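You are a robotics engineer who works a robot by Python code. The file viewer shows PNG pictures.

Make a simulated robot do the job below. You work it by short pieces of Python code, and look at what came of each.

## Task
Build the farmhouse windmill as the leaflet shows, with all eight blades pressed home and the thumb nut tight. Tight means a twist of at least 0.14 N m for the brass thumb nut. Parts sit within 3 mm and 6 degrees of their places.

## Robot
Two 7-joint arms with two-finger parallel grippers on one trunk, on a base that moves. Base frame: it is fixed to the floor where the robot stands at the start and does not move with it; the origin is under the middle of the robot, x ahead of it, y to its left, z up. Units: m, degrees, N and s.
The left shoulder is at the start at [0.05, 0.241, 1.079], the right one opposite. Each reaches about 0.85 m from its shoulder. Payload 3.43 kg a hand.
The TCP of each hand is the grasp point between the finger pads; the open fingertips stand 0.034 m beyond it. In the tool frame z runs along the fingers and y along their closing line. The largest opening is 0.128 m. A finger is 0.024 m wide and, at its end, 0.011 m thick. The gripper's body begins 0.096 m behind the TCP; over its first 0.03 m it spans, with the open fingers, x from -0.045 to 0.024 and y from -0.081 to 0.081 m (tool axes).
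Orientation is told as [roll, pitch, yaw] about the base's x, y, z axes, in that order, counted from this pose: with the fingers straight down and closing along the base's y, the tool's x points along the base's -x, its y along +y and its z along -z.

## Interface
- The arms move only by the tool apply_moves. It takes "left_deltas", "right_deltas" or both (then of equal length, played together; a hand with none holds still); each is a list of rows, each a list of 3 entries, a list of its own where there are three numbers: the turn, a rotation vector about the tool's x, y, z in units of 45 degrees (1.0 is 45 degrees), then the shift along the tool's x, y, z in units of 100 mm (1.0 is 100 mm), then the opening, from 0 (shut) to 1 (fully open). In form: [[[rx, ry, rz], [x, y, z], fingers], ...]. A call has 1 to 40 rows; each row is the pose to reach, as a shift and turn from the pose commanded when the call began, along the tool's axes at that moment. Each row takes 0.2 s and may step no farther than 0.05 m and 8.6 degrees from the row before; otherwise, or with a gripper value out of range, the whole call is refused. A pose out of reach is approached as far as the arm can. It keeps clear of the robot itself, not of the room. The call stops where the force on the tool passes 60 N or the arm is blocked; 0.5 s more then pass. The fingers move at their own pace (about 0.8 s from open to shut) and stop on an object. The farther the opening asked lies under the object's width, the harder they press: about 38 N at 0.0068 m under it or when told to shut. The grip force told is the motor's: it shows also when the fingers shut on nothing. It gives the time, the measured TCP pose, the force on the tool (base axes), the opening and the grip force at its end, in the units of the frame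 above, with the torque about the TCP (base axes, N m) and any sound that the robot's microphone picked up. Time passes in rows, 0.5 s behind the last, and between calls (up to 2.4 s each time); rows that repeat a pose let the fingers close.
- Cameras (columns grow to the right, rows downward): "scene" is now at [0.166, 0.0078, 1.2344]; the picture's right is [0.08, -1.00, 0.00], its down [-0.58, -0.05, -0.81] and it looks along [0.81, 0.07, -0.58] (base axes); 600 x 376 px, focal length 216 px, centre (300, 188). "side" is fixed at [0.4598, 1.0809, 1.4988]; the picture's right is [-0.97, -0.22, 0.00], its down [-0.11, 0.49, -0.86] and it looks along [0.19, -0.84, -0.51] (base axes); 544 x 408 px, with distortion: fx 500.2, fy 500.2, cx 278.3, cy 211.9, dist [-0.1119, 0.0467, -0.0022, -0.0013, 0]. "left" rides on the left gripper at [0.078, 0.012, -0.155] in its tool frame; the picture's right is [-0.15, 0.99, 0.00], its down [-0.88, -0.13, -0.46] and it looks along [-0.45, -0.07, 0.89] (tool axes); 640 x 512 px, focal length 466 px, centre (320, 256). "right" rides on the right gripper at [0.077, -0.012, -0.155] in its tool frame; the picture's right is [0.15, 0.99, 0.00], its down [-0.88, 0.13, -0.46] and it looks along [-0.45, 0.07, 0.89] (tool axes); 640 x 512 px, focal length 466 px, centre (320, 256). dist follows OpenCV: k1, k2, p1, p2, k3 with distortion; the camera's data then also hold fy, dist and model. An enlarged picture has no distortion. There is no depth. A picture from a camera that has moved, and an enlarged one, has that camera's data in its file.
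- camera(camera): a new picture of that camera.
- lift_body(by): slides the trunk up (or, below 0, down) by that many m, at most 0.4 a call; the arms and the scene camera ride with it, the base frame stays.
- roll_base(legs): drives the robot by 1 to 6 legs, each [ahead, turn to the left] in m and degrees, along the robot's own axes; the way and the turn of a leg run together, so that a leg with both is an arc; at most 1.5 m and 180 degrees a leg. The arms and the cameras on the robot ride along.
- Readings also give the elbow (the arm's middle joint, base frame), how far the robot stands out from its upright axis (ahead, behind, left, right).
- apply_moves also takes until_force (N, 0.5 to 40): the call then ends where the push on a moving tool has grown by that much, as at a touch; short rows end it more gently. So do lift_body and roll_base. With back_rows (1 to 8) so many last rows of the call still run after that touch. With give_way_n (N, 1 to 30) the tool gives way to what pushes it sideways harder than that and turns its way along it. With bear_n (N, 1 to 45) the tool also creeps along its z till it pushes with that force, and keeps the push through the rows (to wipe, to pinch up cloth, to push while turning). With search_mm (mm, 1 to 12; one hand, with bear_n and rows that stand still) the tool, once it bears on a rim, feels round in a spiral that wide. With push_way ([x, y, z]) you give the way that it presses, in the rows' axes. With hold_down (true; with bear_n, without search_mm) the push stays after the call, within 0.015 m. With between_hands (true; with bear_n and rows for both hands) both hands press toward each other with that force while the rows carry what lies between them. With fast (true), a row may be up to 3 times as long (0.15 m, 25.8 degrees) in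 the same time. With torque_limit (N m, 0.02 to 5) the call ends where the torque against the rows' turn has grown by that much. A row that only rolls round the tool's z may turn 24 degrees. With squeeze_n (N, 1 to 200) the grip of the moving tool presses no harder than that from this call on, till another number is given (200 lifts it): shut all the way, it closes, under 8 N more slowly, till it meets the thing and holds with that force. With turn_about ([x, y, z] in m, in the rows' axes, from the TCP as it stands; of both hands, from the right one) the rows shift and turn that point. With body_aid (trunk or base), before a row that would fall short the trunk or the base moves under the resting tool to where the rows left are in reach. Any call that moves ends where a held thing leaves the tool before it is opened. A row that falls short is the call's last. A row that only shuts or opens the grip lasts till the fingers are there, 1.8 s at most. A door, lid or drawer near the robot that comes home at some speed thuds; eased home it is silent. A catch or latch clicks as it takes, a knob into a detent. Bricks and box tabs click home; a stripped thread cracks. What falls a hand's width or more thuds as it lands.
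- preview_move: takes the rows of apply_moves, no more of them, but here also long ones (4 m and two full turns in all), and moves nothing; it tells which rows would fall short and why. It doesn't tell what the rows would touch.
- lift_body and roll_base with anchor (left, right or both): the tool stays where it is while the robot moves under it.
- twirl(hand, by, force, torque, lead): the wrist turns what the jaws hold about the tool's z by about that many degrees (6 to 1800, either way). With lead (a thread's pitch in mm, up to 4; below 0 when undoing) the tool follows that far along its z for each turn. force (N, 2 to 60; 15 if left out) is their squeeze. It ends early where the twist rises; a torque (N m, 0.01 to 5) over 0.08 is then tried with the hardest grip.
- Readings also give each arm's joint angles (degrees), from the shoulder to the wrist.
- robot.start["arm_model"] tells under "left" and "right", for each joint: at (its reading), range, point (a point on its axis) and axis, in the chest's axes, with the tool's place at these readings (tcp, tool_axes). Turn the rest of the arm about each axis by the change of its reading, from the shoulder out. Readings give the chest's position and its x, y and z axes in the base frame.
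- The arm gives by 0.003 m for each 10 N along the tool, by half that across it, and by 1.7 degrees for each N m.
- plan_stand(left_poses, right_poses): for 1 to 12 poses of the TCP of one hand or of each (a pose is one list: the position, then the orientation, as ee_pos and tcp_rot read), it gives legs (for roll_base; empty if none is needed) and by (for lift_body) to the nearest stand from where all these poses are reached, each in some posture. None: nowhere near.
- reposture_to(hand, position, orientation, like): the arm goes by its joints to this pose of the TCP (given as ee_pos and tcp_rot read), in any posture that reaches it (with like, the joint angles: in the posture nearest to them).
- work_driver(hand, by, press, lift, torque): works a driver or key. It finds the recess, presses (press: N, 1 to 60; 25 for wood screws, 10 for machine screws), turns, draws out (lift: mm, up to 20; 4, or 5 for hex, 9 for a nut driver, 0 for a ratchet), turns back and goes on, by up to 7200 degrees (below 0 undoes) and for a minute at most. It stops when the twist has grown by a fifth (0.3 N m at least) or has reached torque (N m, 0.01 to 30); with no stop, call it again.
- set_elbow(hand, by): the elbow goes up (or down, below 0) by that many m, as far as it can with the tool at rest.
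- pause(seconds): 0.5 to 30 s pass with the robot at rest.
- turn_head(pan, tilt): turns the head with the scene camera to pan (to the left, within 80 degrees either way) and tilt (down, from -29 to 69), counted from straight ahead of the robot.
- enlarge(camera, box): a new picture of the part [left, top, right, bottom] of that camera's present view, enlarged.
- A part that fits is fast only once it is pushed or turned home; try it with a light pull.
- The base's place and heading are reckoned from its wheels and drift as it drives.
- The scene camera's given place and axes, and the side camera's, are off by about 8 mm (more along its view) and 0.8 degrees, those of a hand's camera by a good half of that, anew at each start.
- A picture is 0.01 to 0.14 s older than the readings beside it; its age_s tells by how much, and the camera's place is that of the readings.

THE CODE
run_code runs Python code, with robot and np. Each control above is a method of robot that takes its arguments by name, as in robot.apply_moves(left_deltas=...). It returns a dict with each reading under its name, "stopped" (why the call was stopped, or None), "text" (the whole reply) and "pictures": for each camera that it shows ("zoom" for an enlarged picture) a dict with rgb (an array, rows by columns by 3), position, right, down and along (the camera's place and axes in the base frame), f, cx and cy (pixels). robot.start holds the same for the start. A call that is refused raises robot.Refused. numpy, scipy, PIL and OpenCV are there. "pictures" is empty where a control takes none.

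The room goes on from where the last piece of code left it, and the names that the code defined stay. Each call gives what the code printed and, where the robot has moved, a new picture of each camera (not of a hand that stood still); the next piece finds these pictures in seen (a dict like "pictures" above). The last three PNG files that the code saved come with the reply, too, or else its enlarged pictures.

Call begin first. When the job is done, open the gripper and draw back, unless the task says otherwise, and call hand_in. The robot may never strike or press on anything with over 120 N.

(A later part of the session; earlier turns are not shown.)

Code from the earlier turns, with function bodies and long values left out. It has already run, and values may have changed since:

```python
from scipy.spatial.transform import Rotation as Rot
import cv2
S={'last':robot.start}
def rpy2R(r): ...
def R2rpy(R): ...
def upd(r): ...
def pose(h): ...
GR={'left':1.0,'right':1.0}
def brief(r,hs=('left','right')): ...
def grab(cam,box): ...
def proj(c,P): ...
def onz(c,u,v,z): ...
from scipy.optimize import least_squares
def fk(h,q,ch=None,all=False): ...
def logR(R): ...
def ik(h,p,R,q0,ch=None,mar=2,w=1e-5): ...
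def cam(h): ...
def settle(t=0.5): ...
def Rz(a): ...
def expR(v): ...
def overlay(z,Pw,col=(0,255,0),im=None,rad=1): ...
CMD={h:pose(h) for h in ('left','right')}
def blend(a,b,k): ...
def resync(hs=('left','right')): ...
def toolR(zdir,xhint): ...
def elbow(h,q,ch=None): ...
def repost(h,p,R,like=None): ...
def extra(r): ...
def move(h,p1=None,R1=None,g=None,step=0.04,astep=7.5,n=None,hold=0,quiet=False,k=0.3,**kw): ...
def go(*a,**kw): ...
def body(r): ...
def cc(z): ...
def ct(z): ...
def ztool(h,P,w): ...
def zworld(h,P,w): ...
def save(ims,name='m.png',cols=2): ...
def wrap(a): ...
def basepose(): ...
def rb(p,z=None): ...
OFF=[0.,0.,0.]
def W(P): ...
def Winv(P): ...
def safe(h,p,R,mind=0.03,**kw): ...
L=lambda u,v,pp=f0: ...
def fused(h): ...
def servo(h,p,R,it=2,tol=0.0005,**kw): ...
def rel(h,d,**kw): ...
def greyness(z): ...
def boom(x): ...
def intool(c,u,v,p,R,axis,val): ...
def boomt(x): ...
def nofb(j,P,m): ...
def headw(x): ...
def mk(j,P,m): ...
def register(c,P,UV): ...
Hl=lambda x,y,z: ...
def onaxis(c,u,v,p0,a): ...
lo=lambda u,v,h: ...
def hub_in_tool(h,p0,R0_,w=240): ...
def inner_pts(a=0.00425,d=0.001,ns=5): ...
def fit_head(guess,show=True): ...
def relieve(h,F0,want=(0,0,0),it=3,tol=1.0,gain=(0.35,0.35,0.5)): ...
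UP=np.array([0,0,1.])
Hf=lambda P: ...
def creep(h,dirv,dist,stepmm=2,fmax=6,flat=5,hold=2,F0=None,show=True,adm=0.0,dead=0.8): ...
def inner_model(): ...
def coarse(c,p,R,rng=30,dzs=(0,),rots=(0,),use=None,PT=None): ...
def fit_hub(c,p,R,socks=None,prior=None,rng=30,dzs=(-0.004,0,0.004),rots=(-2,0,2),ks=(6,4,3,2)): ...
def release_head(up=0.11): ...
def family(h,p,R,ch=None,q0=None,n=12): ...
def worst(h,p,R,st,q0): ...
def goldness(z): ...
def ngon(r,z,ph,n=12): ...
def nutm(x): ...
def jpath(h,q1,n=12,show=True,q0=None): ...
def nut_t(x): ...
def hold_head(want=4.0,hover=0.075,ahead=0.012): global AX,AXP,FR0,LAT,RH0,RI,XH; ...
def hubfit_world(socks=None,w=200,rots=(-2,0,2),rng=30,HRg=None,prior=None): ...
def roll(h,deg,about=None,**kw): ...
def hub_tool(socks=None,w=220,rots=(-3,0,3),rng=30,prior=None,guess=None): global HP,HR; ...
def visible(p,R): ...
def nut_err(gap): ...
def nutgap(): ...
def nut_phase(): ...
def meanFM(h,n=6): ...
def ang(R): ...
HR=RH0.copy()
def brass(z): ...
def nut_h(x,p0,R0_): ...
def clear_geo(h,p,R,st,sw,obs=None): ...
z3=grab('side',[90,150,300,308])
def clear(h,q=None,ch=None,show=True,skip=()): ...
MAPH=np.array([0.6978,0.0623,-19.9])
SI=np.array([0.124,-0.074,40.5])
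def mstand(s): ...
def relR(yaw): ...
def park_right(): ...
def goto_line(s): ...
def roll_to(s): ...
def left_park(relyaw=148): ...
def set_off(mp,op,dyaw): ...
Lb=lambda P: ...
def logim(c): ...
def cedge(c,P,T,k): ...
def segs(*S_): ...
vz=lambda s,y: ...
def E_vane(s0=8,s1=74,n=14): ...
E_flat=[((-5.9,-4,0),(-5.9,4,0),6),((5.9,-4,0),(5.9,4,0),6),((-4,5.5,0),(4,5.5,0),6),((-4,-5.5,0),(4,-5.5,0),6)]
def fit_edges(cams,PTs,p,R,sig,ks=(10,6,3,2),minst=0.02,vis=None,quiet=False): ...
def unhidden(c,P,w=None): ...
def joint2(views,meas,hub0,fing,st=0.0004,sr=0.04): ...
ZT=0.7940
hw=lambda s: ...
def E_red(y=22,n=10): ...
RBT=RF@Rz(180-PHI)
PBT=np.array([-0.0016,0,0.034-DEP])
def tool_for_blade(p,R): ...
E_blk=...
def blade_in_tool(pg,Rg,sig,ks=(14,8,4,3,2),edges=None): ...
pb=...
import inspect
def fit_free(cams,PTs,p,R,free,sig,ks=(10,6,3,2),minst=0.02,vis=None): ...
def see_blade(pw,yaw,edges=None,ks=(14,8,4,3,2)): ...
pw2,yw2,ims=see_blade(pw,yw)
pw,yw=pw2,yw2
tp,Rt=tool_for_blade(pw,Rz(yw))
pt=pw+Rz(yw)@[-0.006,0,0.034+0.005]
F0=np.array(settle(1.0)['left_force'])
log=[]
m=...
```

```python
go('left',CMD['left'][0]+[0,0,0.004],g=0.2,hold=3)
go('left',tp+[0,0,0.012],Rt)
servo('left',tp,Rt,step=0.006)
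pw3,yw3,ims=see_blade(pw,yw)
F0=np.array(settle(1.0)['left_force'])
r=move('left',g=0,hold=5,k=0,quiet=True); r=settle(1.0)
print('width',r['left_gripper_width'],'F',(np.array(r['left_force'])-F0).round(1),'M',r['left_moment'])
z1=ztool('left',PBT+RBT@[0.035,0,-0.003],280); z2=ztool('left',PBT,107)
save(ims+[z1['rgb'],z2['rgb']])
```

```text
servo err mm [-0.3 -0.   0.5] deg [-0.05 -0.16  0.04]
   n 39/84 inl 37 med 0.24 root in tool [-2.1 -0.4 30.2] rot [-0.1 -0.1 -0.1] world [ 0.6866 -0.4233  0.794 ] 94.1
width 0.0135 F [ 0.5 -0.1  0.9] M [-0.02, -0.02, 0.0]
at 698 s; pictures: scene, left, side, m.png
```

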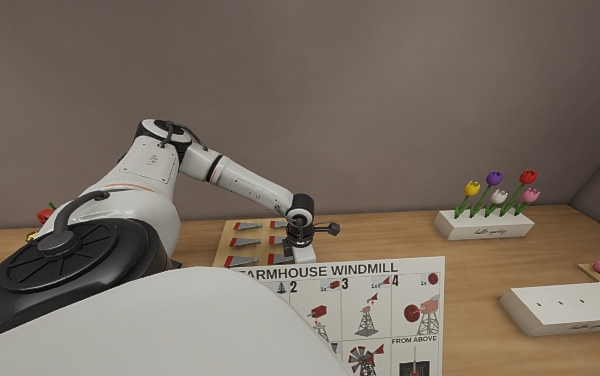

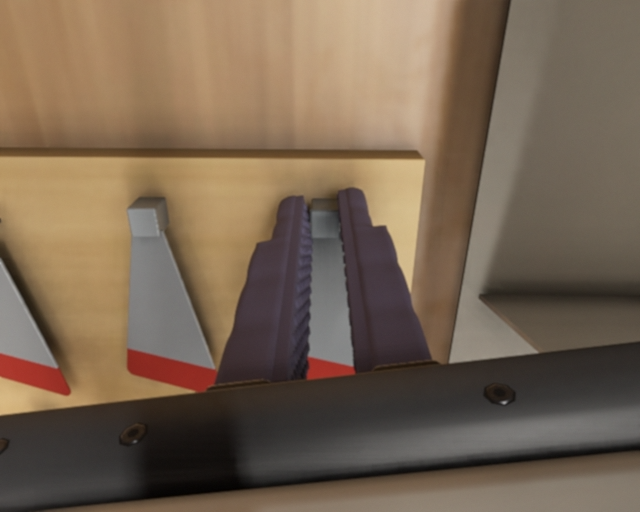

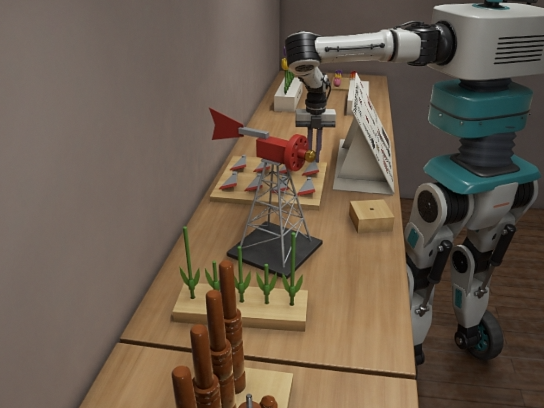

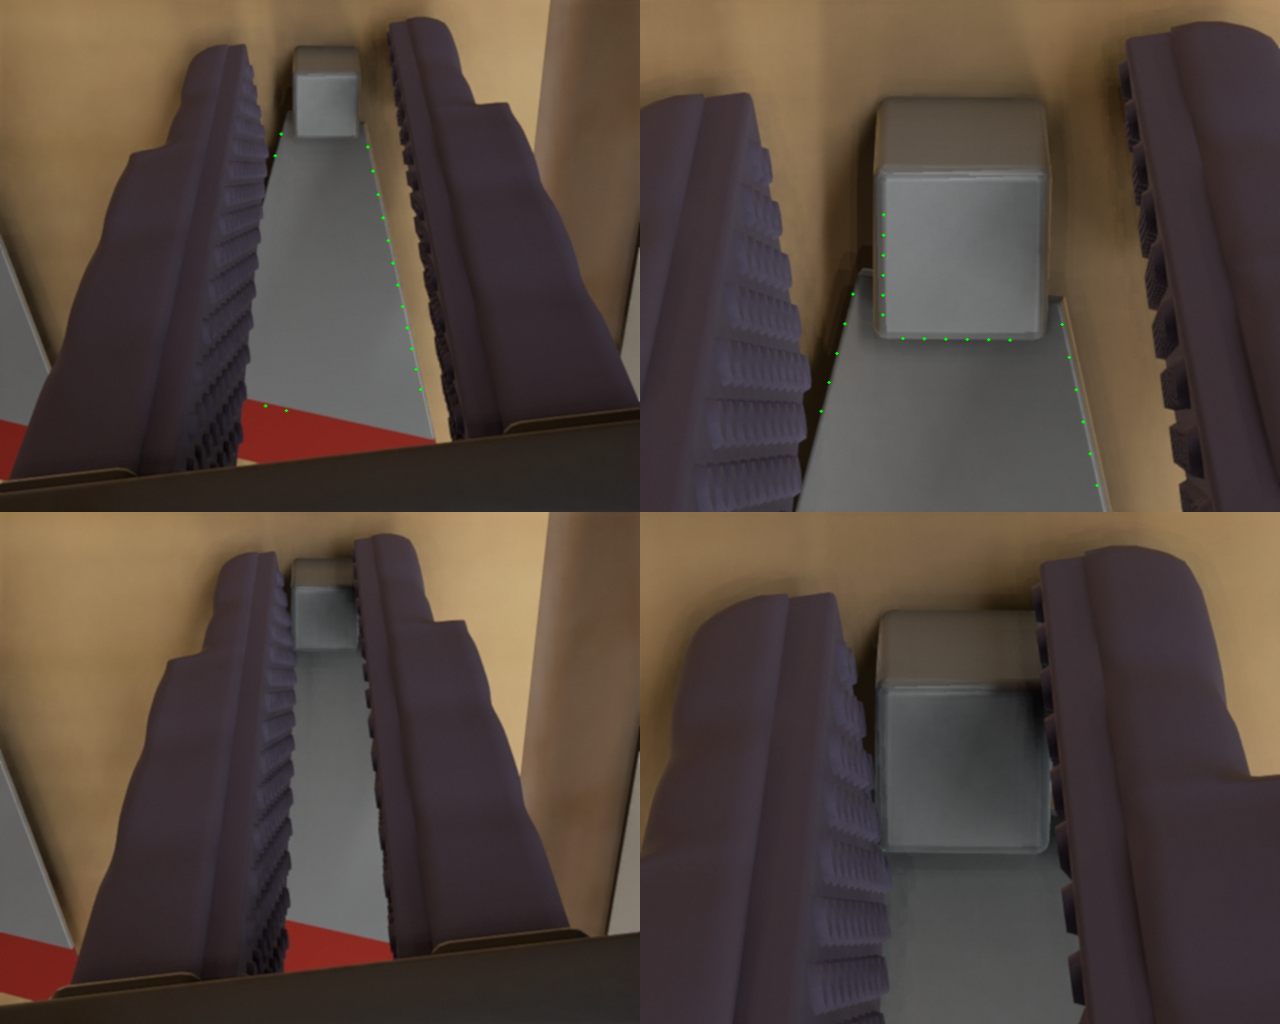

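```python
log=creep('left',[0,0,1],0.018,stepmm=2,fmax=12,flat=5,hold=1,F0=F0,adm=0.2)
print(S['last']['left_gripper_width'])
z1=ztool('left',PBT+RBT@[0.035,0,-0.003],280); z2=ztool('left',PBT,107)
save([z1['rgb'],z2['rgb']])
```

```text
cmd 2.0 moved 1.3 axial 0.2 lat [2.3 0.7 0. ] M [-0.01, -0.09, 0.0]
  cmd 4.0 moved 4.6 axial 0.2 lat [ 1.3 -1.1  0. ] M [-0.06, -0.05, 0.03]
  cmd 6.0 moved 5.9 axial -0.3 lat [ 1.3 -0.9  0. ] M [-0.03, 0.02, -0.01]
  cmd 8.0 moved 8.1 axial -1.0 lat [ 0.4 -0.7  0. ] M [-0.04, -0.03, 0.03]
  cmd 10.0 moved 10.1 axial -1.2 lat [ 0.1 -0.8  0. ] M [-0.02, 0.0, -0.03]
  cmd 12.0 moved 11.6 axial 0.0 lat [-0.1  0.6  0. ] M [0.0, 0.01, 0.01]
  cmd 14.0 moved 14.5 axial 0.3 lat [ 1.2 -0.3  0. ] M [-0.02, 0.01, 0.0]
  cmd 16.0 moved 16.7 axial -0.6 lat [ 0.6 -0.1  0. ] M [0.01, 0.0, 0.01]
  cmd 18.0 moved 19.8 axial 0.4 lat [ 0.6 -0.1  0. ] M [0.03, 0.05, 0.01]
0.0135
at 703 s; pictures: scene, left, side, m.png
```

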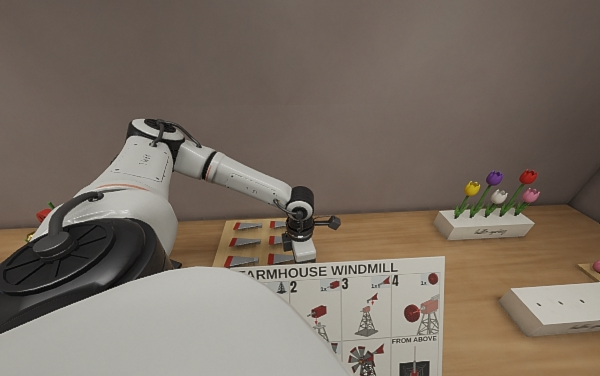

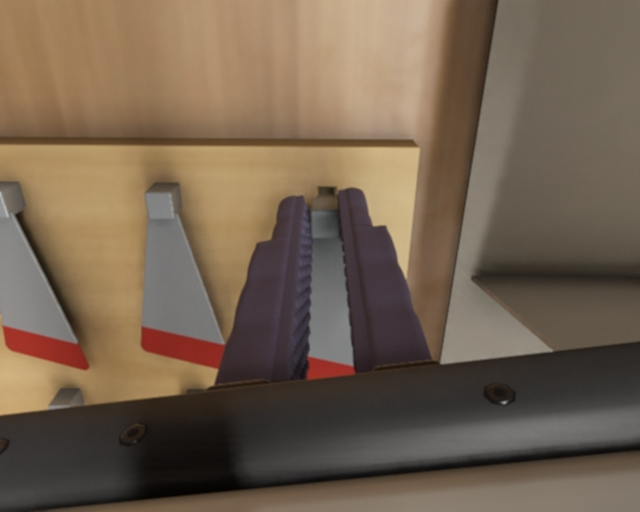

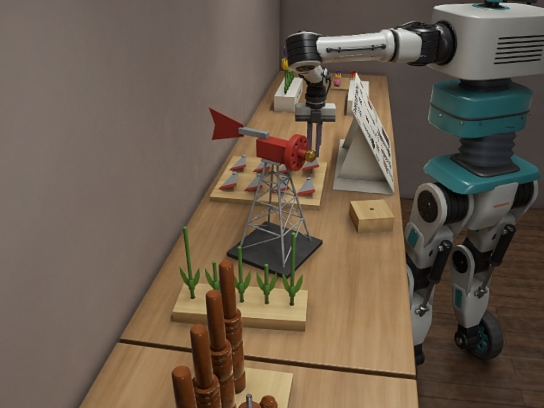

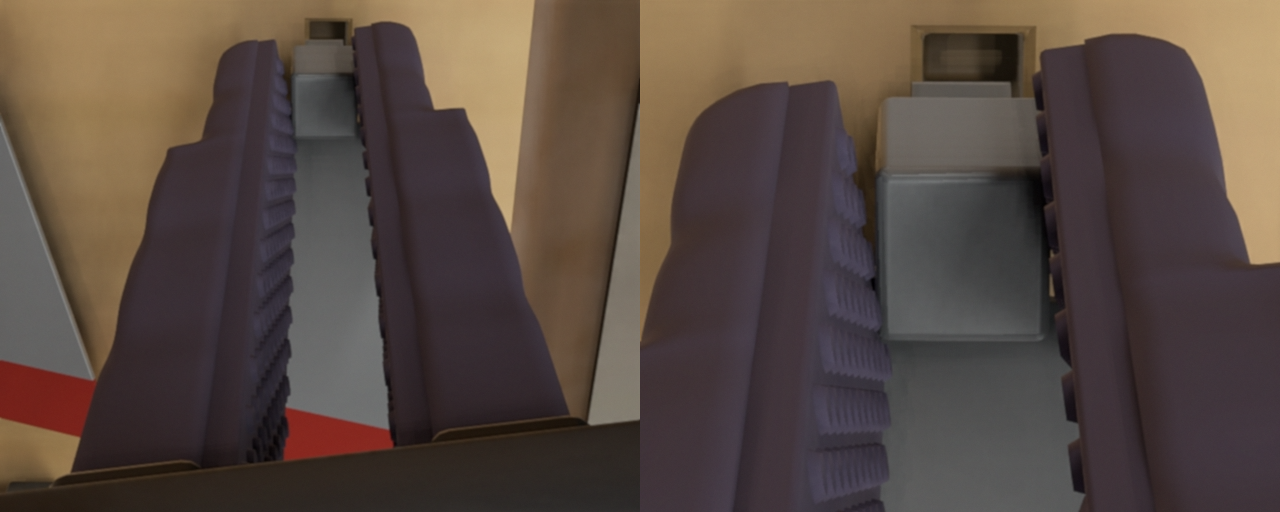

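```python
c=ct(z2); pb=np.array([-0.0021,-0.0004,0.0302]); Rb_=RBT.copy()
B_=lambda P:pb+Rb_@(np.array(P)*1e-3)
for nm,P in [('top +x',(6.45,0,-0.44)),('top -x',(-6.2,0,-0.3)),('bot -x',(-6.45,0,-14.56)),('peg10',(-4,0,-25)),('peg12',(-4,0,-27)),('peg13',(-4,0,-28)),('peg12 l',(-4,-4,-27)),('peg12 r',(-4,4,-27))]:
    print(nm,proj(c,B_(P)).round(1))
im=cv2.resize(z2['rgb'][0:200,220:420],None,fx=4,fy=4,interpolation=cv2.INTER_CUBIC); save([im],'m.png',1)
g_=z2['rgb'][:,320:330].mean((1,2)); print([(i,int(g_[i])) for i in range(76,104,2)]); print([(i,int(g_[i])) for i in range(164,184,2)]); print([(i,int(g_[i])) for i in range(328,348,2)])
```

```text
top +x [316.8 344.1]
top -x [320.4 186.9]
bot -x [318.7 115.7]
peg10 [316.9  99.6]
peg12 [316.7  91.2]
peg13 [316.6  87.1]
peg12 l [267.7  90.4]
peg12 r [365.6  92. ]
[(76, 47), (78, 40), (80, 38), (82, 90), (84, 93), (86, 83), (88, 83), (90, 82), (92, 82), (94, 82), (96, 83), (98, 103), (100, 102), (102, 102)]
[(164, 93), (166, 87), (168, 85), (170, 77), (172, 77), (174, 96), (176, 86), (178, 79), (180, 93), (182, 85)]
[(328, 93), (330, 93), (332, 93), (334, 82), (336, 76), (338, 82), (340, 79), (342, 59), (344, 59), (346, 60)]
at 703 s; pictures: m.png
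```

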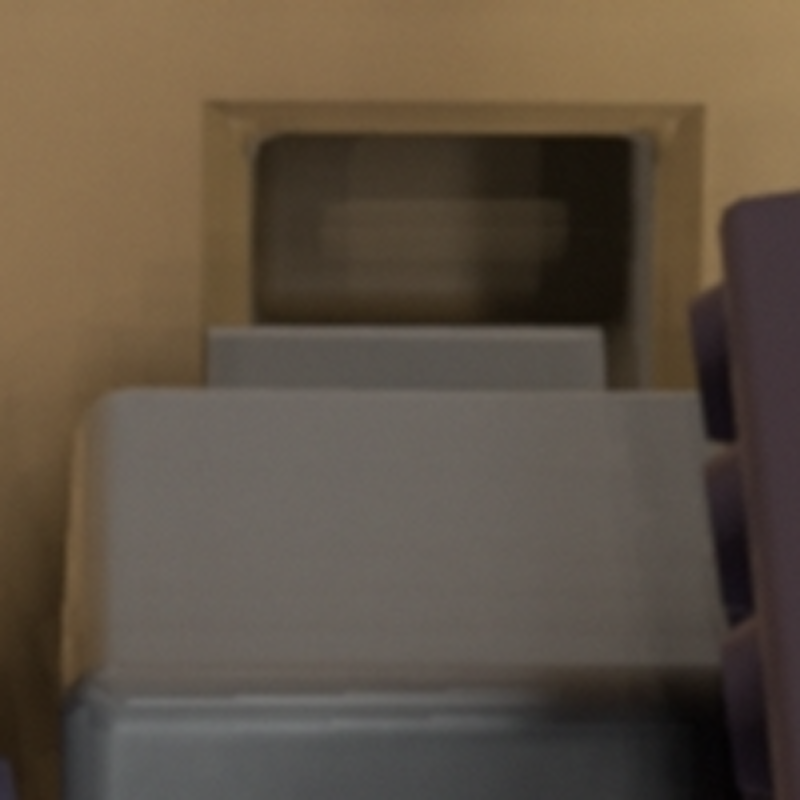

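```python
c=cc(z2)
for zb in (0.779,0.778):
    a=onz(c,271.2,25.3,zb); b=onz(c,396.3,26,zb); d=b-a; n=np.array([-d[1],d[0],0])/np.linalg.norm(d)
    n=n*np.sign(n@Rz(yw3)[:,0]); ce=(a+b)/2+n*np.linalg.norm(d)/2
    print(zb,'width',np.linalg.norm(d).round(4),'centre',ce.round(4),'vs root fit (blade axes, mm)',(Rz(yw3).T@(ce-pw3)*1e3).round(1),'yaw',np.degrees(np.arctan2(n[1],n[0])).round(1))
GRIP0=dict(z1=z1,z2=z2)
safe('left',CMD['left'][0]+[0,0,0.05],CMD['left'][1],mind=0.015,step=0.015)
clear('left'); print(S['last']['left_joint angles'],S['last']['left_elbow'],pose('left')[0],basepose())
# plan the way out
tpk=rb([0.38,0.22,1.16]); print(tpk)
q=np.array(S['last']['left_joint angles']); p0,R0_=pose('left')
for P in [p0+[0,0,0.1],p0+[0,0,0.2],p0+[-0.03,0.0,0.27],(p0+[-0.03,0,0.27]+tpk)/2,tpk]:
    q,e=ik('left',np.array(P),R0_,q); print(np.round(P,3),q.round(0),round(e,4),round(clear('left',q,show=False),3))
```

```text
0.779 width 0.0104 centre [ 0.6863 -0.4244  0.779 ] vs root fit (blade axes, mm) [ -1.1   0.4 -15. ] yaw 94.6
0.778 width 0.0105 centre [ 0.6862 -0.4241  0.778 ] vs root fit (blade axes, mm) [ -0.7   0.5 -16. ] yaw 94.6
  clear {'leaflet': (0.045, 'body'), 'tower': (0.121, 'upper')}
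  clear {'leaflet': (0.045, 'body'), 'tower': (0.121, 'upper')}
[93.9, 85.6, -113.4, 120.1, -100.0, 73.0, 14.6] [0.6708, -0.1413, 1.221] [ 0.6859 -0.4269  0.8922] [  0.1679  -0.3773 -55.1657]
[ 0.5655 -0.5635  1.16  ]
[ 0.686 -0.427  0.992] [ 104.   89. -104.  123.  -89.   90.   13.] 0.0 0.071
[ 0.686 -0.427  1.092] [114.  85. -95. 120. -78. 106.  14.] 0.0 0.131
[ 0.656 -0.427  1.162] [ 136.   80. -104.  119.  -67.  113.   21.] 0.0 0.16
[ 0.611 -0.495  1.161] [ 132.   66. -104.  118.  -64.  104.   32.] 0.0 0.169
[ 0.566 -0.564  1.16 ] [ 128.   51. -103.  113.  -62.   97.   39.] 0.0 0.175
at 704 s; pictures: scene, left, side
```

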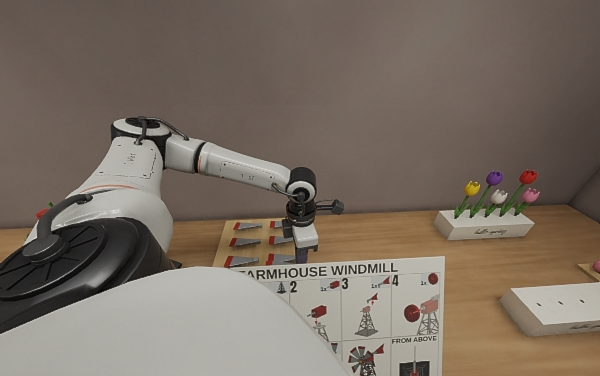

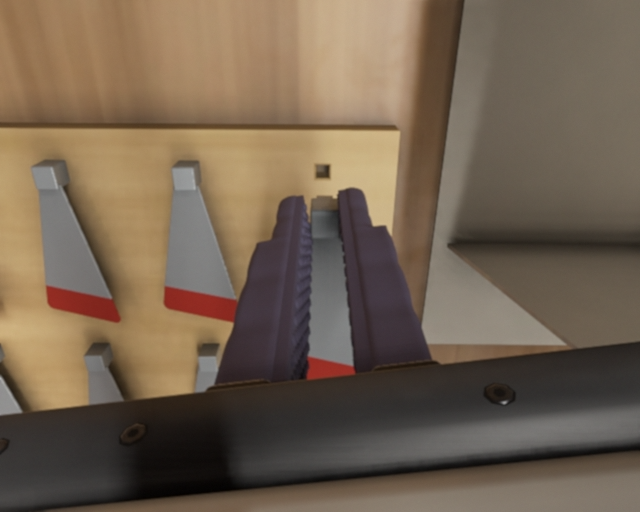

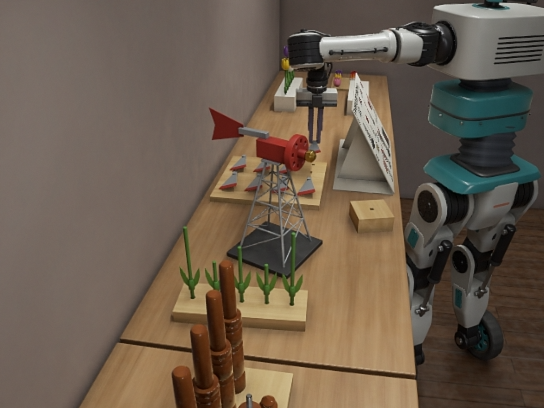

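```python
p0,R0_=CMD['left']
safe('left',p0+[0,0,0.1],R0_,step=0.025)
safe('left',p0+[0,0,0.2],R0_,step=0.03)
safe('left',p0+[-0.03,0,0.27],R0_,step=0.03)
safe('left',tpk,R0_,step=0.03)
print(S['last']['left_joint angles'],S['last']['left_gripper_width'])
z2b=ztool('left',PBT,107)
t,u=goto_line(mstand(SI))
print(mstand(SI),basepose()); print(S['last']['text'])
save([z2['rgb'],z2b['rgb']])
```

```text
[119.6, 51.8, -92.7, 113.1, -65.0, 101.6, 42.2] 0.0135
  back -0.252 in 0.134
[ 0.122  -0.0815 42.23  ] [  0.167   -0.3779 -55.1657]
time: 709.1
left_ee_pos: [0.5628, -0.5636, 1.1594]
left_tcp_rot: [-0.2, 0.1, 103.5]
left_force: [-0.9, 0.0, -0.3]
left_moment: [-0.03, -0.01, 0.02]
left_gripper_width: 0.0135
left_grasp_force: 38.1
left_joint angles: [119.6, 51.8, -92.7, 113.1, -65.0, 101.6, 42.2]
left_elbow: [0.6866, -0.2987, 1.3269]
right_ee_pos: [0.06, -0.8543, 1.1889]
right_tcp_rot: [-0.1, 0.1, -105.2]
right_force: [-0.4, -0.4, 0.3]
right_moment: [0.0, 0.02, -0.03]
right_gripper_width: 0.0574
right_grasp_force: 0.0
right_joint angles: [131.3, 74.8, -96.8, 114.3, -64.9, 115.1, -85.4]
right_elbow: [-0.199, -0.7876, 1.2922]
left joints allow a turn about the tool's z of: [220.0, -150.0]
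trunk travel left (down, up): [-0.395, 0.006]
robot x, y, heading: [0.168, -0.3769, -55.4]
stands out: [0.47, 0.28, 0.533, 0.598]
chest position: [0.167, -0.3779, 1.2259]
chest axes: [[0.5712, -0.8208, 0.0], [0.8208, 0.5712, -0.0001], [0.0, 0.0001, 1.0]]
head pan, tilt: [55.0, 35.0]
at 709 s; pictures: scene, left, side, m.png
```

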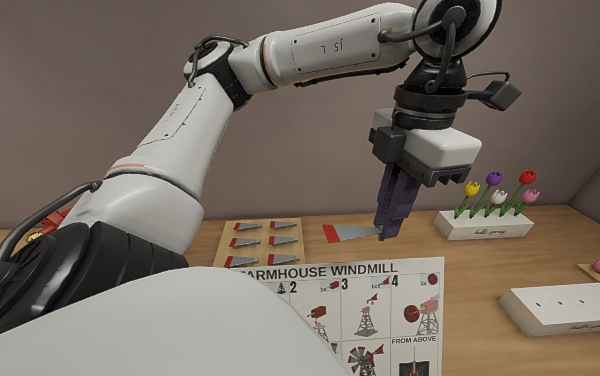

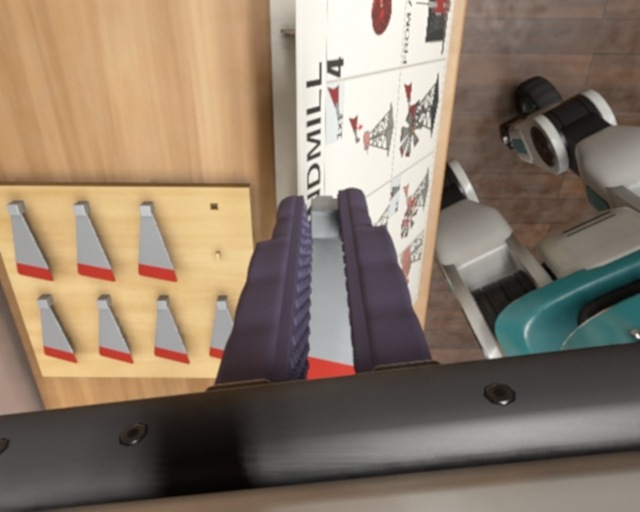

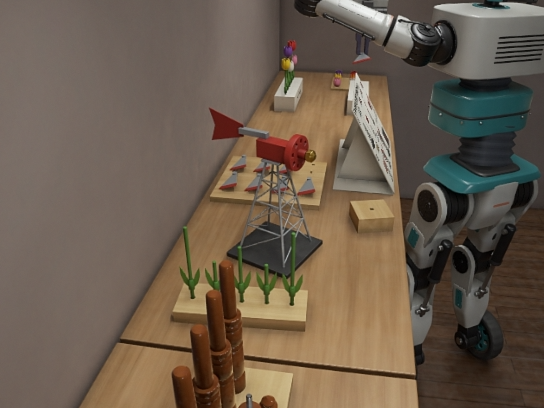

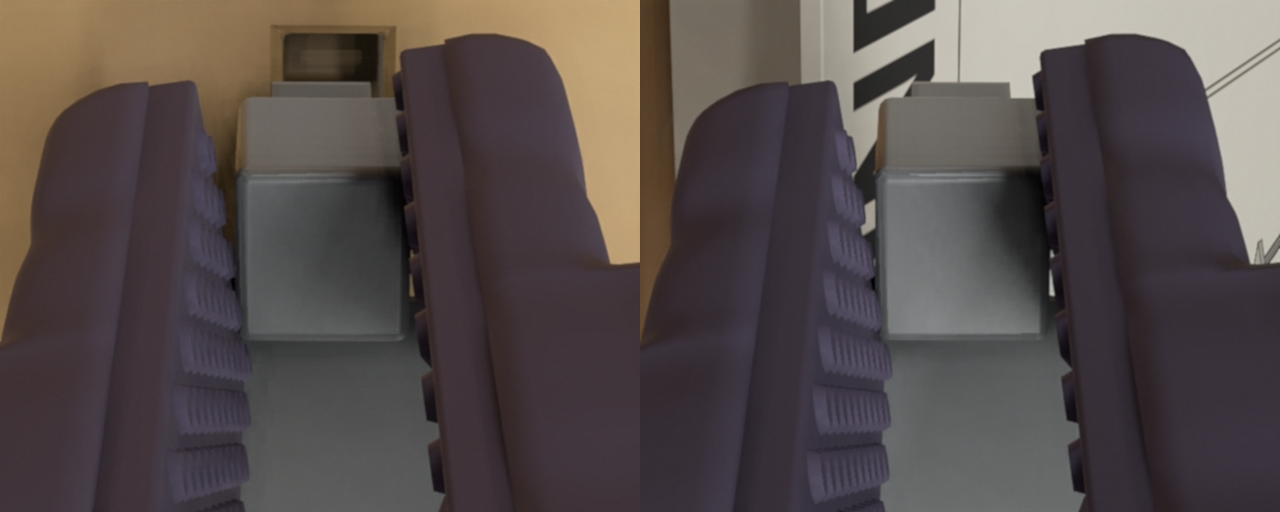

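```python
def to_way(S_):
    s=mstand(S_); t,u=goto_line(s); assert -0.4<t<0 and 0.05<u<0.4
    body(robot.roll_base(legs=[[float(t),0]]))
    x0,y0,h0=basepose(); d=s[:2]-[x0,y0]; a=np.degrees(np.arctan2(d[1],d[0]))
    body(robot.roll_base(legs=[[0,float(wrap(a-h0))]]))
to_way(SI)
# level pose in the robot frame, as it will be at SI
def si_rel(P,R): 
    A=Rz(SI[2]); return A.T@(np.array(P)-[SI[0],SI[1],0]),A.T@R
AXm=Rz(MAPH[2])[:,0]; Hm=np.array([MAPH[0],MAPH[1],1.0485])
pr,Rr=si_rel(Hm-AXm*0.23+[0,0,-0.02],toolR(AXm,UP)); print(pr)
tpi,Ri=rb(pr),Rz(basepose()[2])@Rr
q1,e=ik('left',tpi,Ri,[60,34,-95,118,-45,-28,-75]); print(q1.round(0),e,elbow('left',q1).round(3)); jpath('left',q1,10)
```

```text
back -0.252 in 0.134
base [0.0222, -0.1673, -55.5] chest [0.0209, -0.1696, 1.2248] travel [-0.397, 0.004] stopped None
base [0.0189, -0.1679, 39.8] chest [0.0211, -0.1699, 1.2248] travel [-0.397, 0.004] stopped None
[ 0.4112 -0.069   1.0285]
[ 55.  41. -94. 122. -54. -25. -72.] 1.459661141544526e-06 [-0.06   0.321  1.081]
    [0.17 0.24 1.16] 0.264
    [0.21 0.2  1.12] 0.225
    [0.25 0.15 1.09] 0.199
    [0.28 0.11 1.07] 0.184
    [0.31 0.07 1.06] 0.18
    [0.33 0.04 1.06] 0.166
    [0.35 0.02 1.06] 0.14
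    [0.37 0.02 1.05] 0.119
    [0.38 0.02 1.05] 0.106
    [0.38 0.04 1.03] 0.106
at 718 s; pictures: scene, right, left, side
```

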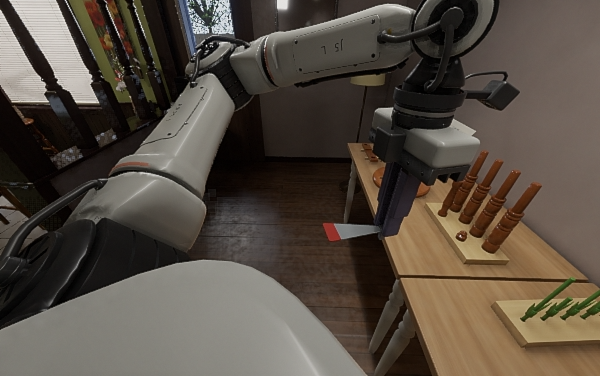

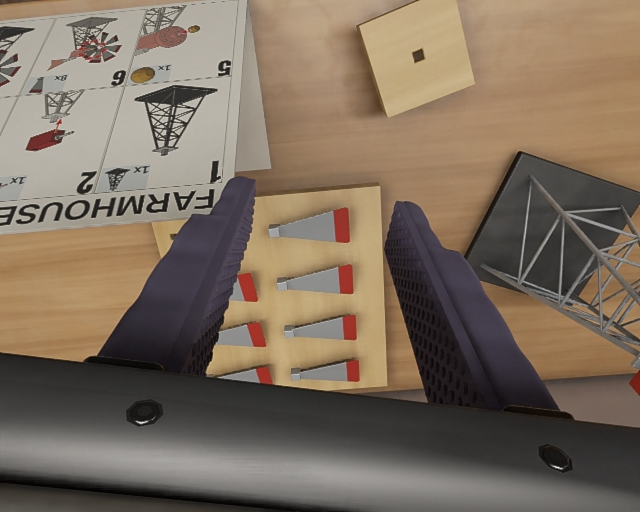

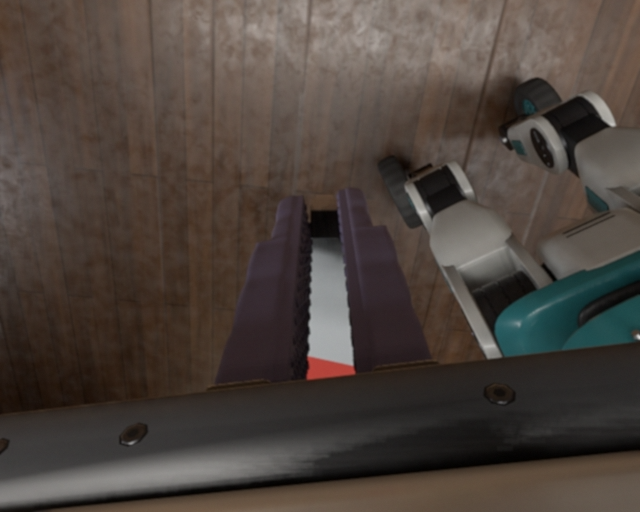

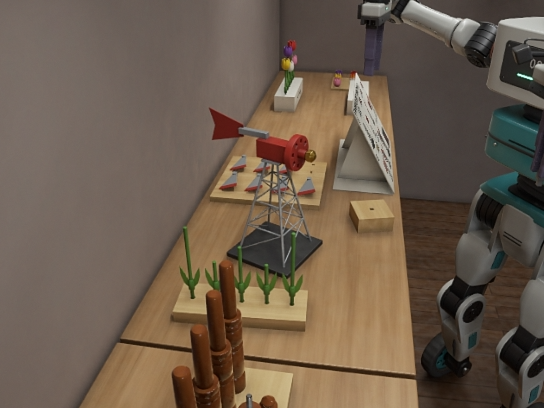

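```python
repost('left',tpi,Ri,like=q1); settle(); resync(('left',))
print(S['last']['left_joint angles'],S['last']['left_gripper_width'])
z2c=ztool('left',PBT,107)
upd(robot.turn_head(pan=-15,tilt=28))
roll_to(mstand(SI))
print(basepose(),mstand(SI)); clear('left'); clear('right')
z3=ztool('left',[0.02,0,0.18],260)
save([z2c['rgb'],z3['rgb']])
```

```text
code119:1: UserWarning: Gimbal lock detected. Setting third angle to zero since it is not possible to uniquely determine all angles.
  repost('left',tpi,Ri,like=q1); settle(); resync(('left',))
Traceback (most recent call last):
  File "code119", line 1, in <module>
    repost('left',tpi,Ri,like=q1); settle(); resync(('left',))
    ~~~~~~^^^^^^^^^^^^^^^^^^^^^^^
  File "code17", line 9, in repost
    r=upd(robot.reposture_to(hand=h,position=[float(a) for a in p],orientation=[float(a) for a in R2rpy(R)],**kw)); brief(r,(h,)); extra(r); CMD[h]=blend((np.array(p,float),R),pose(h),0.5); return r
          ~~~~~~~~~~~~~~~~~~^^^^^^^^^^^^^^^^^^^^^^^^^^^^^^^^^^^^^^^^^^^^^^^^^^^^^^^^^^^^^^^^^^^^^^^^^^^^^^^^^^^^^
Refused: it found no way there; nothing moved
at 718 s; pictures: scene, side
```

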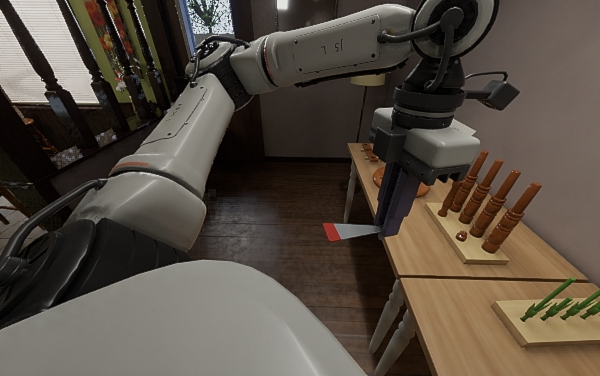

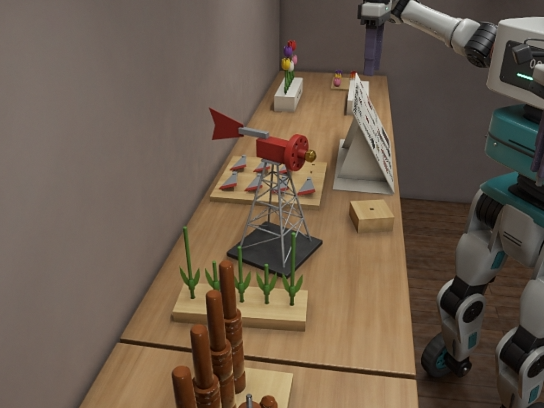

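```python
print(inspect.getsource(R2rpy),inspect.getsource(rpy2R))
r_=R2rpy(Ri); print(r_,np.degrees(np.linalg.norm(logR(rpy2R(r_)@Ri.T))))
def pathrows(h,poses,g=None):
    p0,Ra=CMD[h]; g=GR[h] if g is None else g
    return [[list(map(float,Rot.from_matrix(Ra.T@R).as_rotvec(degrees=True)/45)),list(map(float,Ra.T@(p-p0)/0.1)),float(g)] for p,R in poses]
def jposes(h,q1,q0=None,astep=7.0,step=0.035):
    q0=np.array(S['last'][h+'_joint angles']) if q0 is None else np.array(q0); out=[]; last=fk(h,q0)
    for t in np.linspace(0,1,400)[1:]:
        p,R=fk(h,q0+(np.array(q1)-q0)*t)
        if t==1 or np.linalg.norm(p-last[0])>step or np.degrees(np.linalg.norm(logR(R@last[1].T)))>astep: out.append((p,R)); last=(p,R)
    return out
ps=jposes('left',q1); print(len(ps))
rows=pathrows('left',ps); print(np.round([np.linalg.norm(r[0])*45 for r in rows]))
print(robot.preview_move(left_deltas=rows)['text'])
```

```text
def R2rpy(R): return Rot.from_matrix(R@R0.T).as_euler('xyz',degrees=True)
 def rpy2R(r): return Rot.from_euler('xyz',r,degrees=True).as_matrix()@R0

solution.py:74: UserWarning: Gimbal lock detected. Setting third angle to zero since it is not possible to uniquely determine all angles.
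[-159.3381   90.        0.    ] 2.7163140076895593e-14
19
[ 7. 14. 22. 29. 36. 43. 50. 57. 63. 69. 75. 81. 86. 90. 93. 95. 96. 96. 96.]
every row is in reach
at 718 s; pictures: scene, side
```

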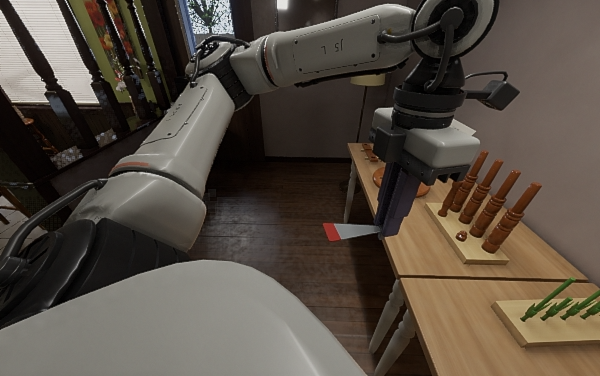

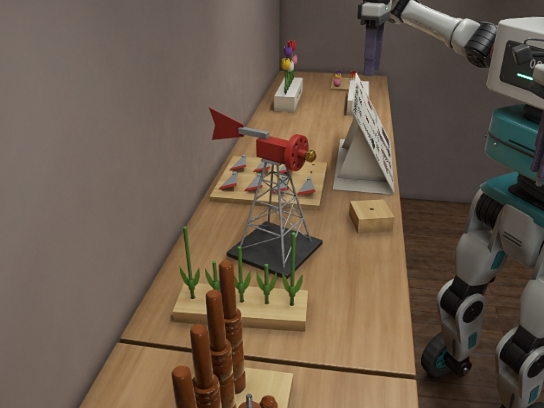

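```python
def runposes(h,poses,**kw):
    for i in range(0,len(poses),38):
        ps=poses[i:i+38]; rows=pathrows(h,ps); t=robot.preview_move(**{h+'_deltas':rows})['text']
        assert 'every row is in reach' in t,t
        r=upd(robot.apply_moves(**{h+'_deltas':rows},**kw)); extra(r); m=pose(h)
        err=np.linalg.norm(m[0]-ps[-1][0]); ae=np.degrees(np.linalg.norm(logR(m[1]@ps[-1][1].T)))
        if r['stopped'] or err>0.008 or ae>3: CMD[h]=m; raise RuntimeError('path fell short %s %.4f %.1f'%(r['stopped'],err,ae))
        CMD[h]=blend(ps[-1],m,0.3)
    print('  q',np.round(S['last'][h+'_joint angles']),'elbow',S['last'][h+'_elbow'],'w',S['last'][h+'_gripper_width']); return r
runposes('left',jposes('left',q1,astep=6,step=0.03))
z2c=ztool('left',PBT,107)
upd(robot.turn_head(pan=-15,tilt=28))
save([z2['rgb'],z2c['rgb']]); clear('left')
```

```text
q [  70.   38. -111.  122.  -58.  -36.  -59.] elbow [-0.0246, 0.3355, 1.1311] w 0.0135
  clear {}
at 725 s; pictures: scene, left, side, m.png
```

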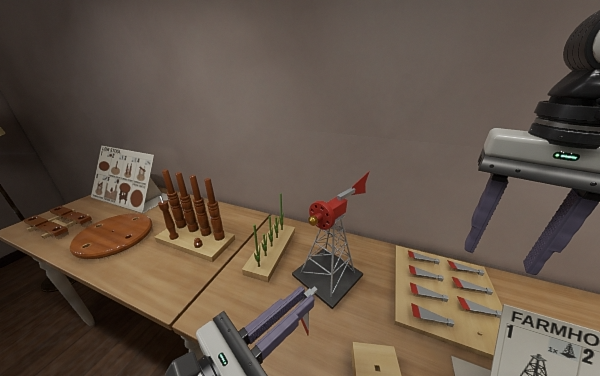

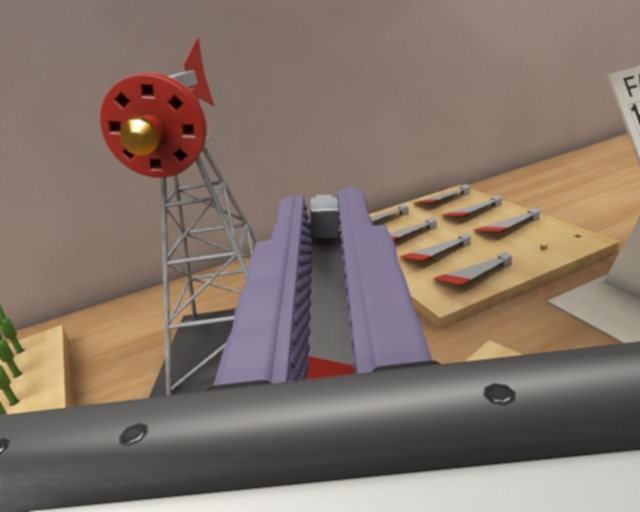

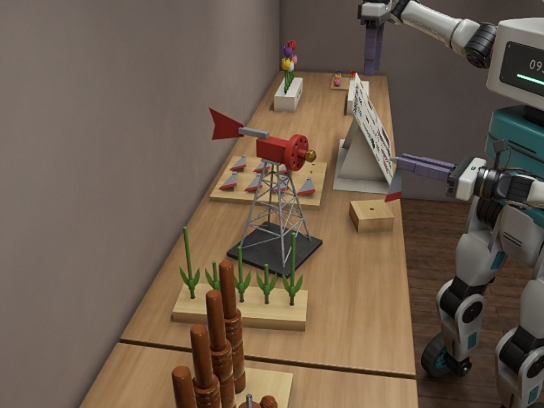

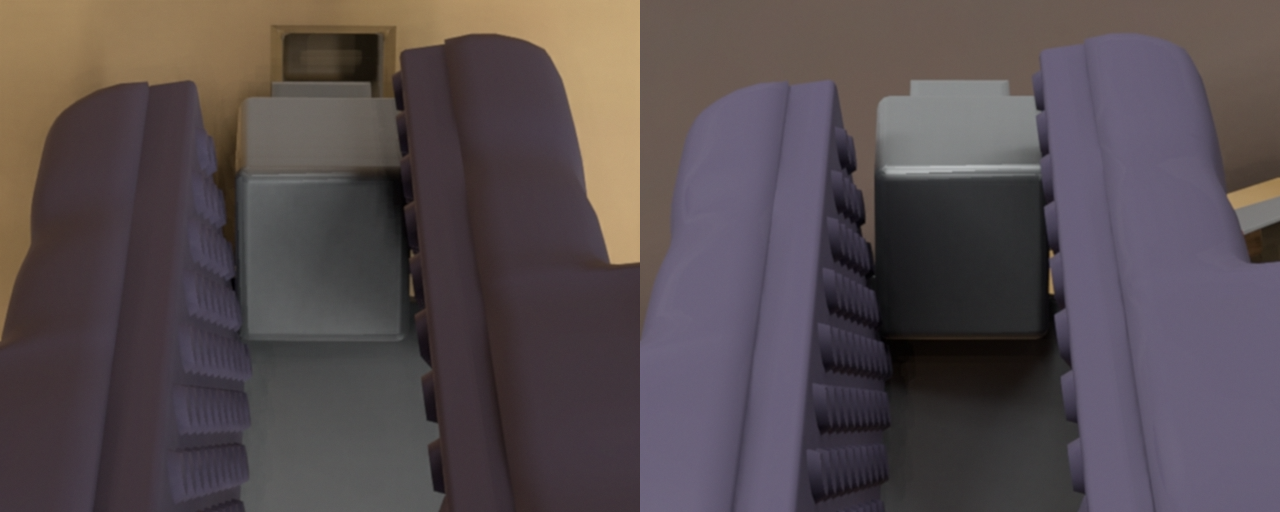

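```python
HPm=np.array([0.6388,0.0847,1.0484]); HRm=HR.copy()   # map frame
HP=W(HPm); HR=Rz(OFF[2])@HRm
z=zworld('left',HP,200); c=cc(z)
p_,R_,info,im=fit_hub(c,HP,HR,socks=[0,1,2,3,4,5,6,7],rots=(-4,-2,0,2,4),rng=90,prior=2)
print(info,p_,(p_-HP)*1e3,np.degrees(logR(R_@HR.T)))
sc=cam('scene'); pb_w=pose('left')[0]+pose('left')[1]@(PBT+[0,0,0.005])
uv=proj(sc,pb_w); zs=grab('scene',[uv[0]-25,uv[1]-16,uv[0]+25,uv[1]+16]); zd=grab('side',[375,145,425,183])
save([im,cv2.resize(zd['rgb'],(640,512)),cv2.resize(zs['rgb'],(640,512))])
```

```text
score 0.113 inl 152/160 rms 0.16 [0.6352 0.0877 1.0479] [ 3.3292 -4.9843 -0.5486] [ 0.1089  0.2696 -1.3606]
at 725 s; pictures: m.png
```

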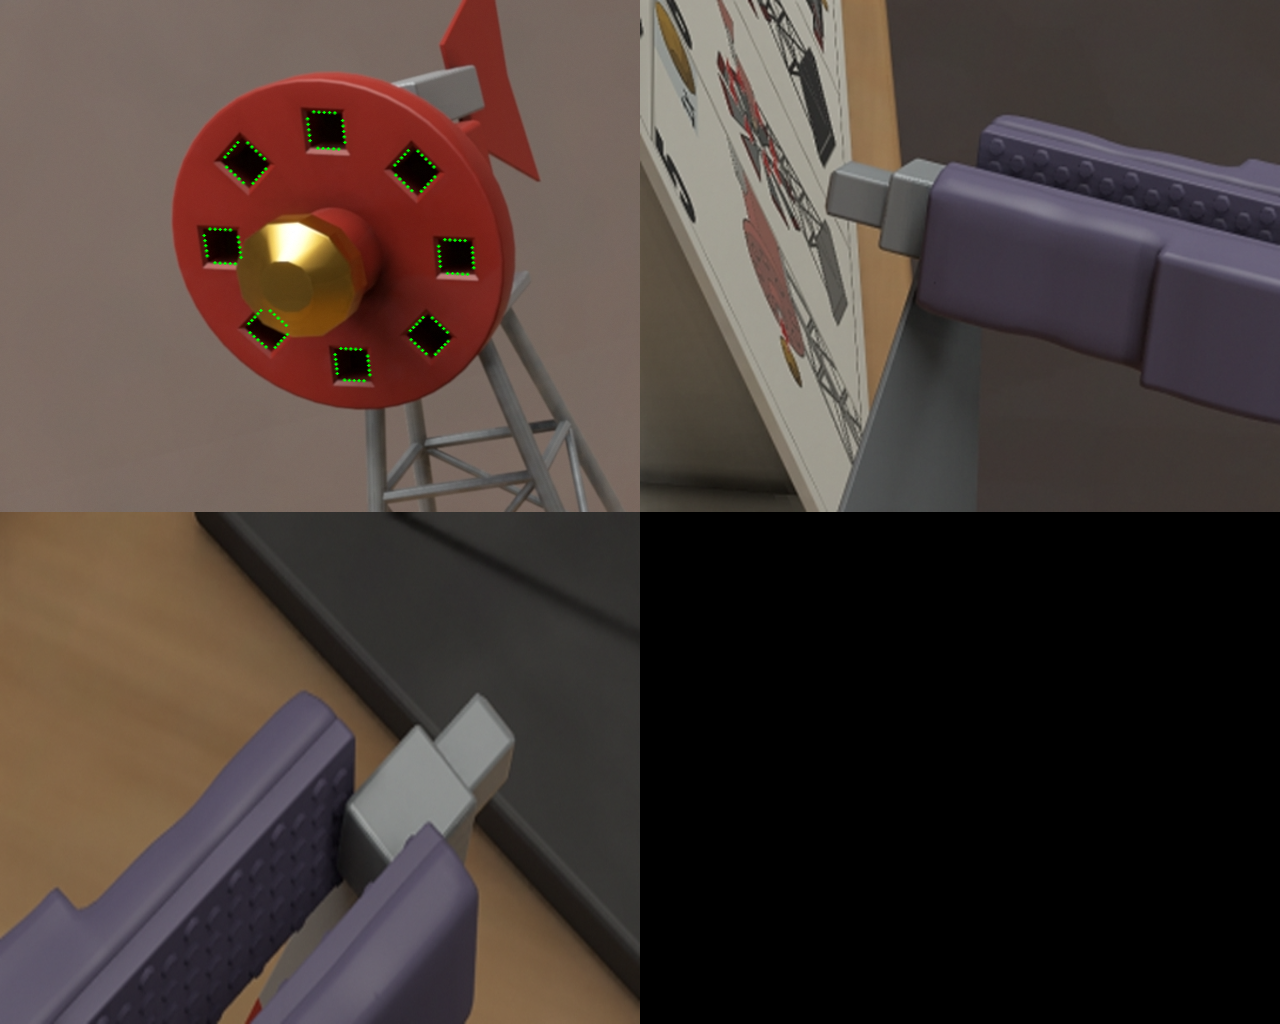

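```python
HP,HR=p_,R_
dy=np.degrees(np.arctan2(-HR[1,2],-HR[0,2]))-np.degrees(np.arctan2(-HRm[1,2],-HRm[0,2])); print(dy)
set_off(HPm,HP,0.5)
pL,RL=fused('left'); Bw=lambda P:pL+RL@(pb+Rb_@(np.array(P,float)*1e-3))
uvs=np.array([(347,291),(417,214),(477,285),(479,181),(516,226),(432,741-512)],float)[:5]
def model(x):
    a,b,h,Lp=x[:4]
    return np.array([(-a,b,0),(-a,b,-h),(-a,-b,-h),(-4,4,-h-Lp),(-4,-4,-h-Lp)])
for sg in (1,-1):
    def f(x):
        P=np.array([Bw(q*[1,sg,1]) for q in model(x)]); return np.r_[(proj(zs,P)+x[4:6]-uvs).ravel()]
    s=least_squares(f,[6.5,6.5,15,11,0,0]); print(sg,s.x.round(2),np.abs(s.fun).max().round(1))
print(zs['f'],np.linalg.norm(np.array(zs['position'])-Bw((0,0,-15))))
```

```text
0.369370825039006
  OFF [-0.0012  0.0035  0.5   ]
1 [  2.38  -6.99  17.62  11.61  85.55 114.88] 39.6
-1 [  1.92   7.02  17.49  11.29  86.75 113.1 ] 7.1
2540.8 0.4600497538377079
at 725 s; pictures: none, as the robot has not moved
```

```python
for a in (6.5,7.0):
    def f(x):
        P=np.array([Bw(q*[1,-1,1]) for q in model(np.r_[a,x[:3]])]); u=proj(zs,P); c0=u.mean(0); return ((u-c0)*x[5]+c0+x[3:5]-uvs).ravel()
    s=least_squares(f,[6.5,15,11,0,0,1]); print(a,s.x.round(2),np.abs(s.fun).max().round(1))
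roll_to(mstand(SI))
print(basepose(),mstand(SI)); clear('left'); clear('right')
z=zworld('left',HP,240); c=cc(z)
p_,R_,info,im=fit_hub(c,HP,HR,socks=[0,1,2,3,4,5,6,7],rots=(-2,0,2),rng=70,prior=2)
print(info,p_,(p_-HP)*1e3,np.degrees(logR(R_@HR.T))); save([im],'m.png',1)
```

```text
6.5 [  5.85  15.09  11.99  90.43 115.49   1.15] 7.0
7.0 [  5.9   15.29  12.41  88.91 117.74   1.14] 7.7
base [0.0209, -0.1692, 43.7] chest [0.0226, -0.1712, 1.2243] travel [-0.395, 0.006] stopped None
base [0.1234, -0.071, 43.5] chest [0.1199, -0.0754, 1.2235] travel [-0.395, 0.006] stopped None
[ 0.1199 -0.0754 43.748 ] [ 0.1218 -0.0755 41.    ]
  clear {}
  clear {'tower': (0.142, 'body')}
score 0.120 inl 160/160 rms 0.13 [0.6357 0.0862 1.0477] [ 0.5346 -1.4328 -0.1274] [ 0.0181 -0.0227 -0.2631]
at 729 s; pictures: scene, right, left, side, m.png
```

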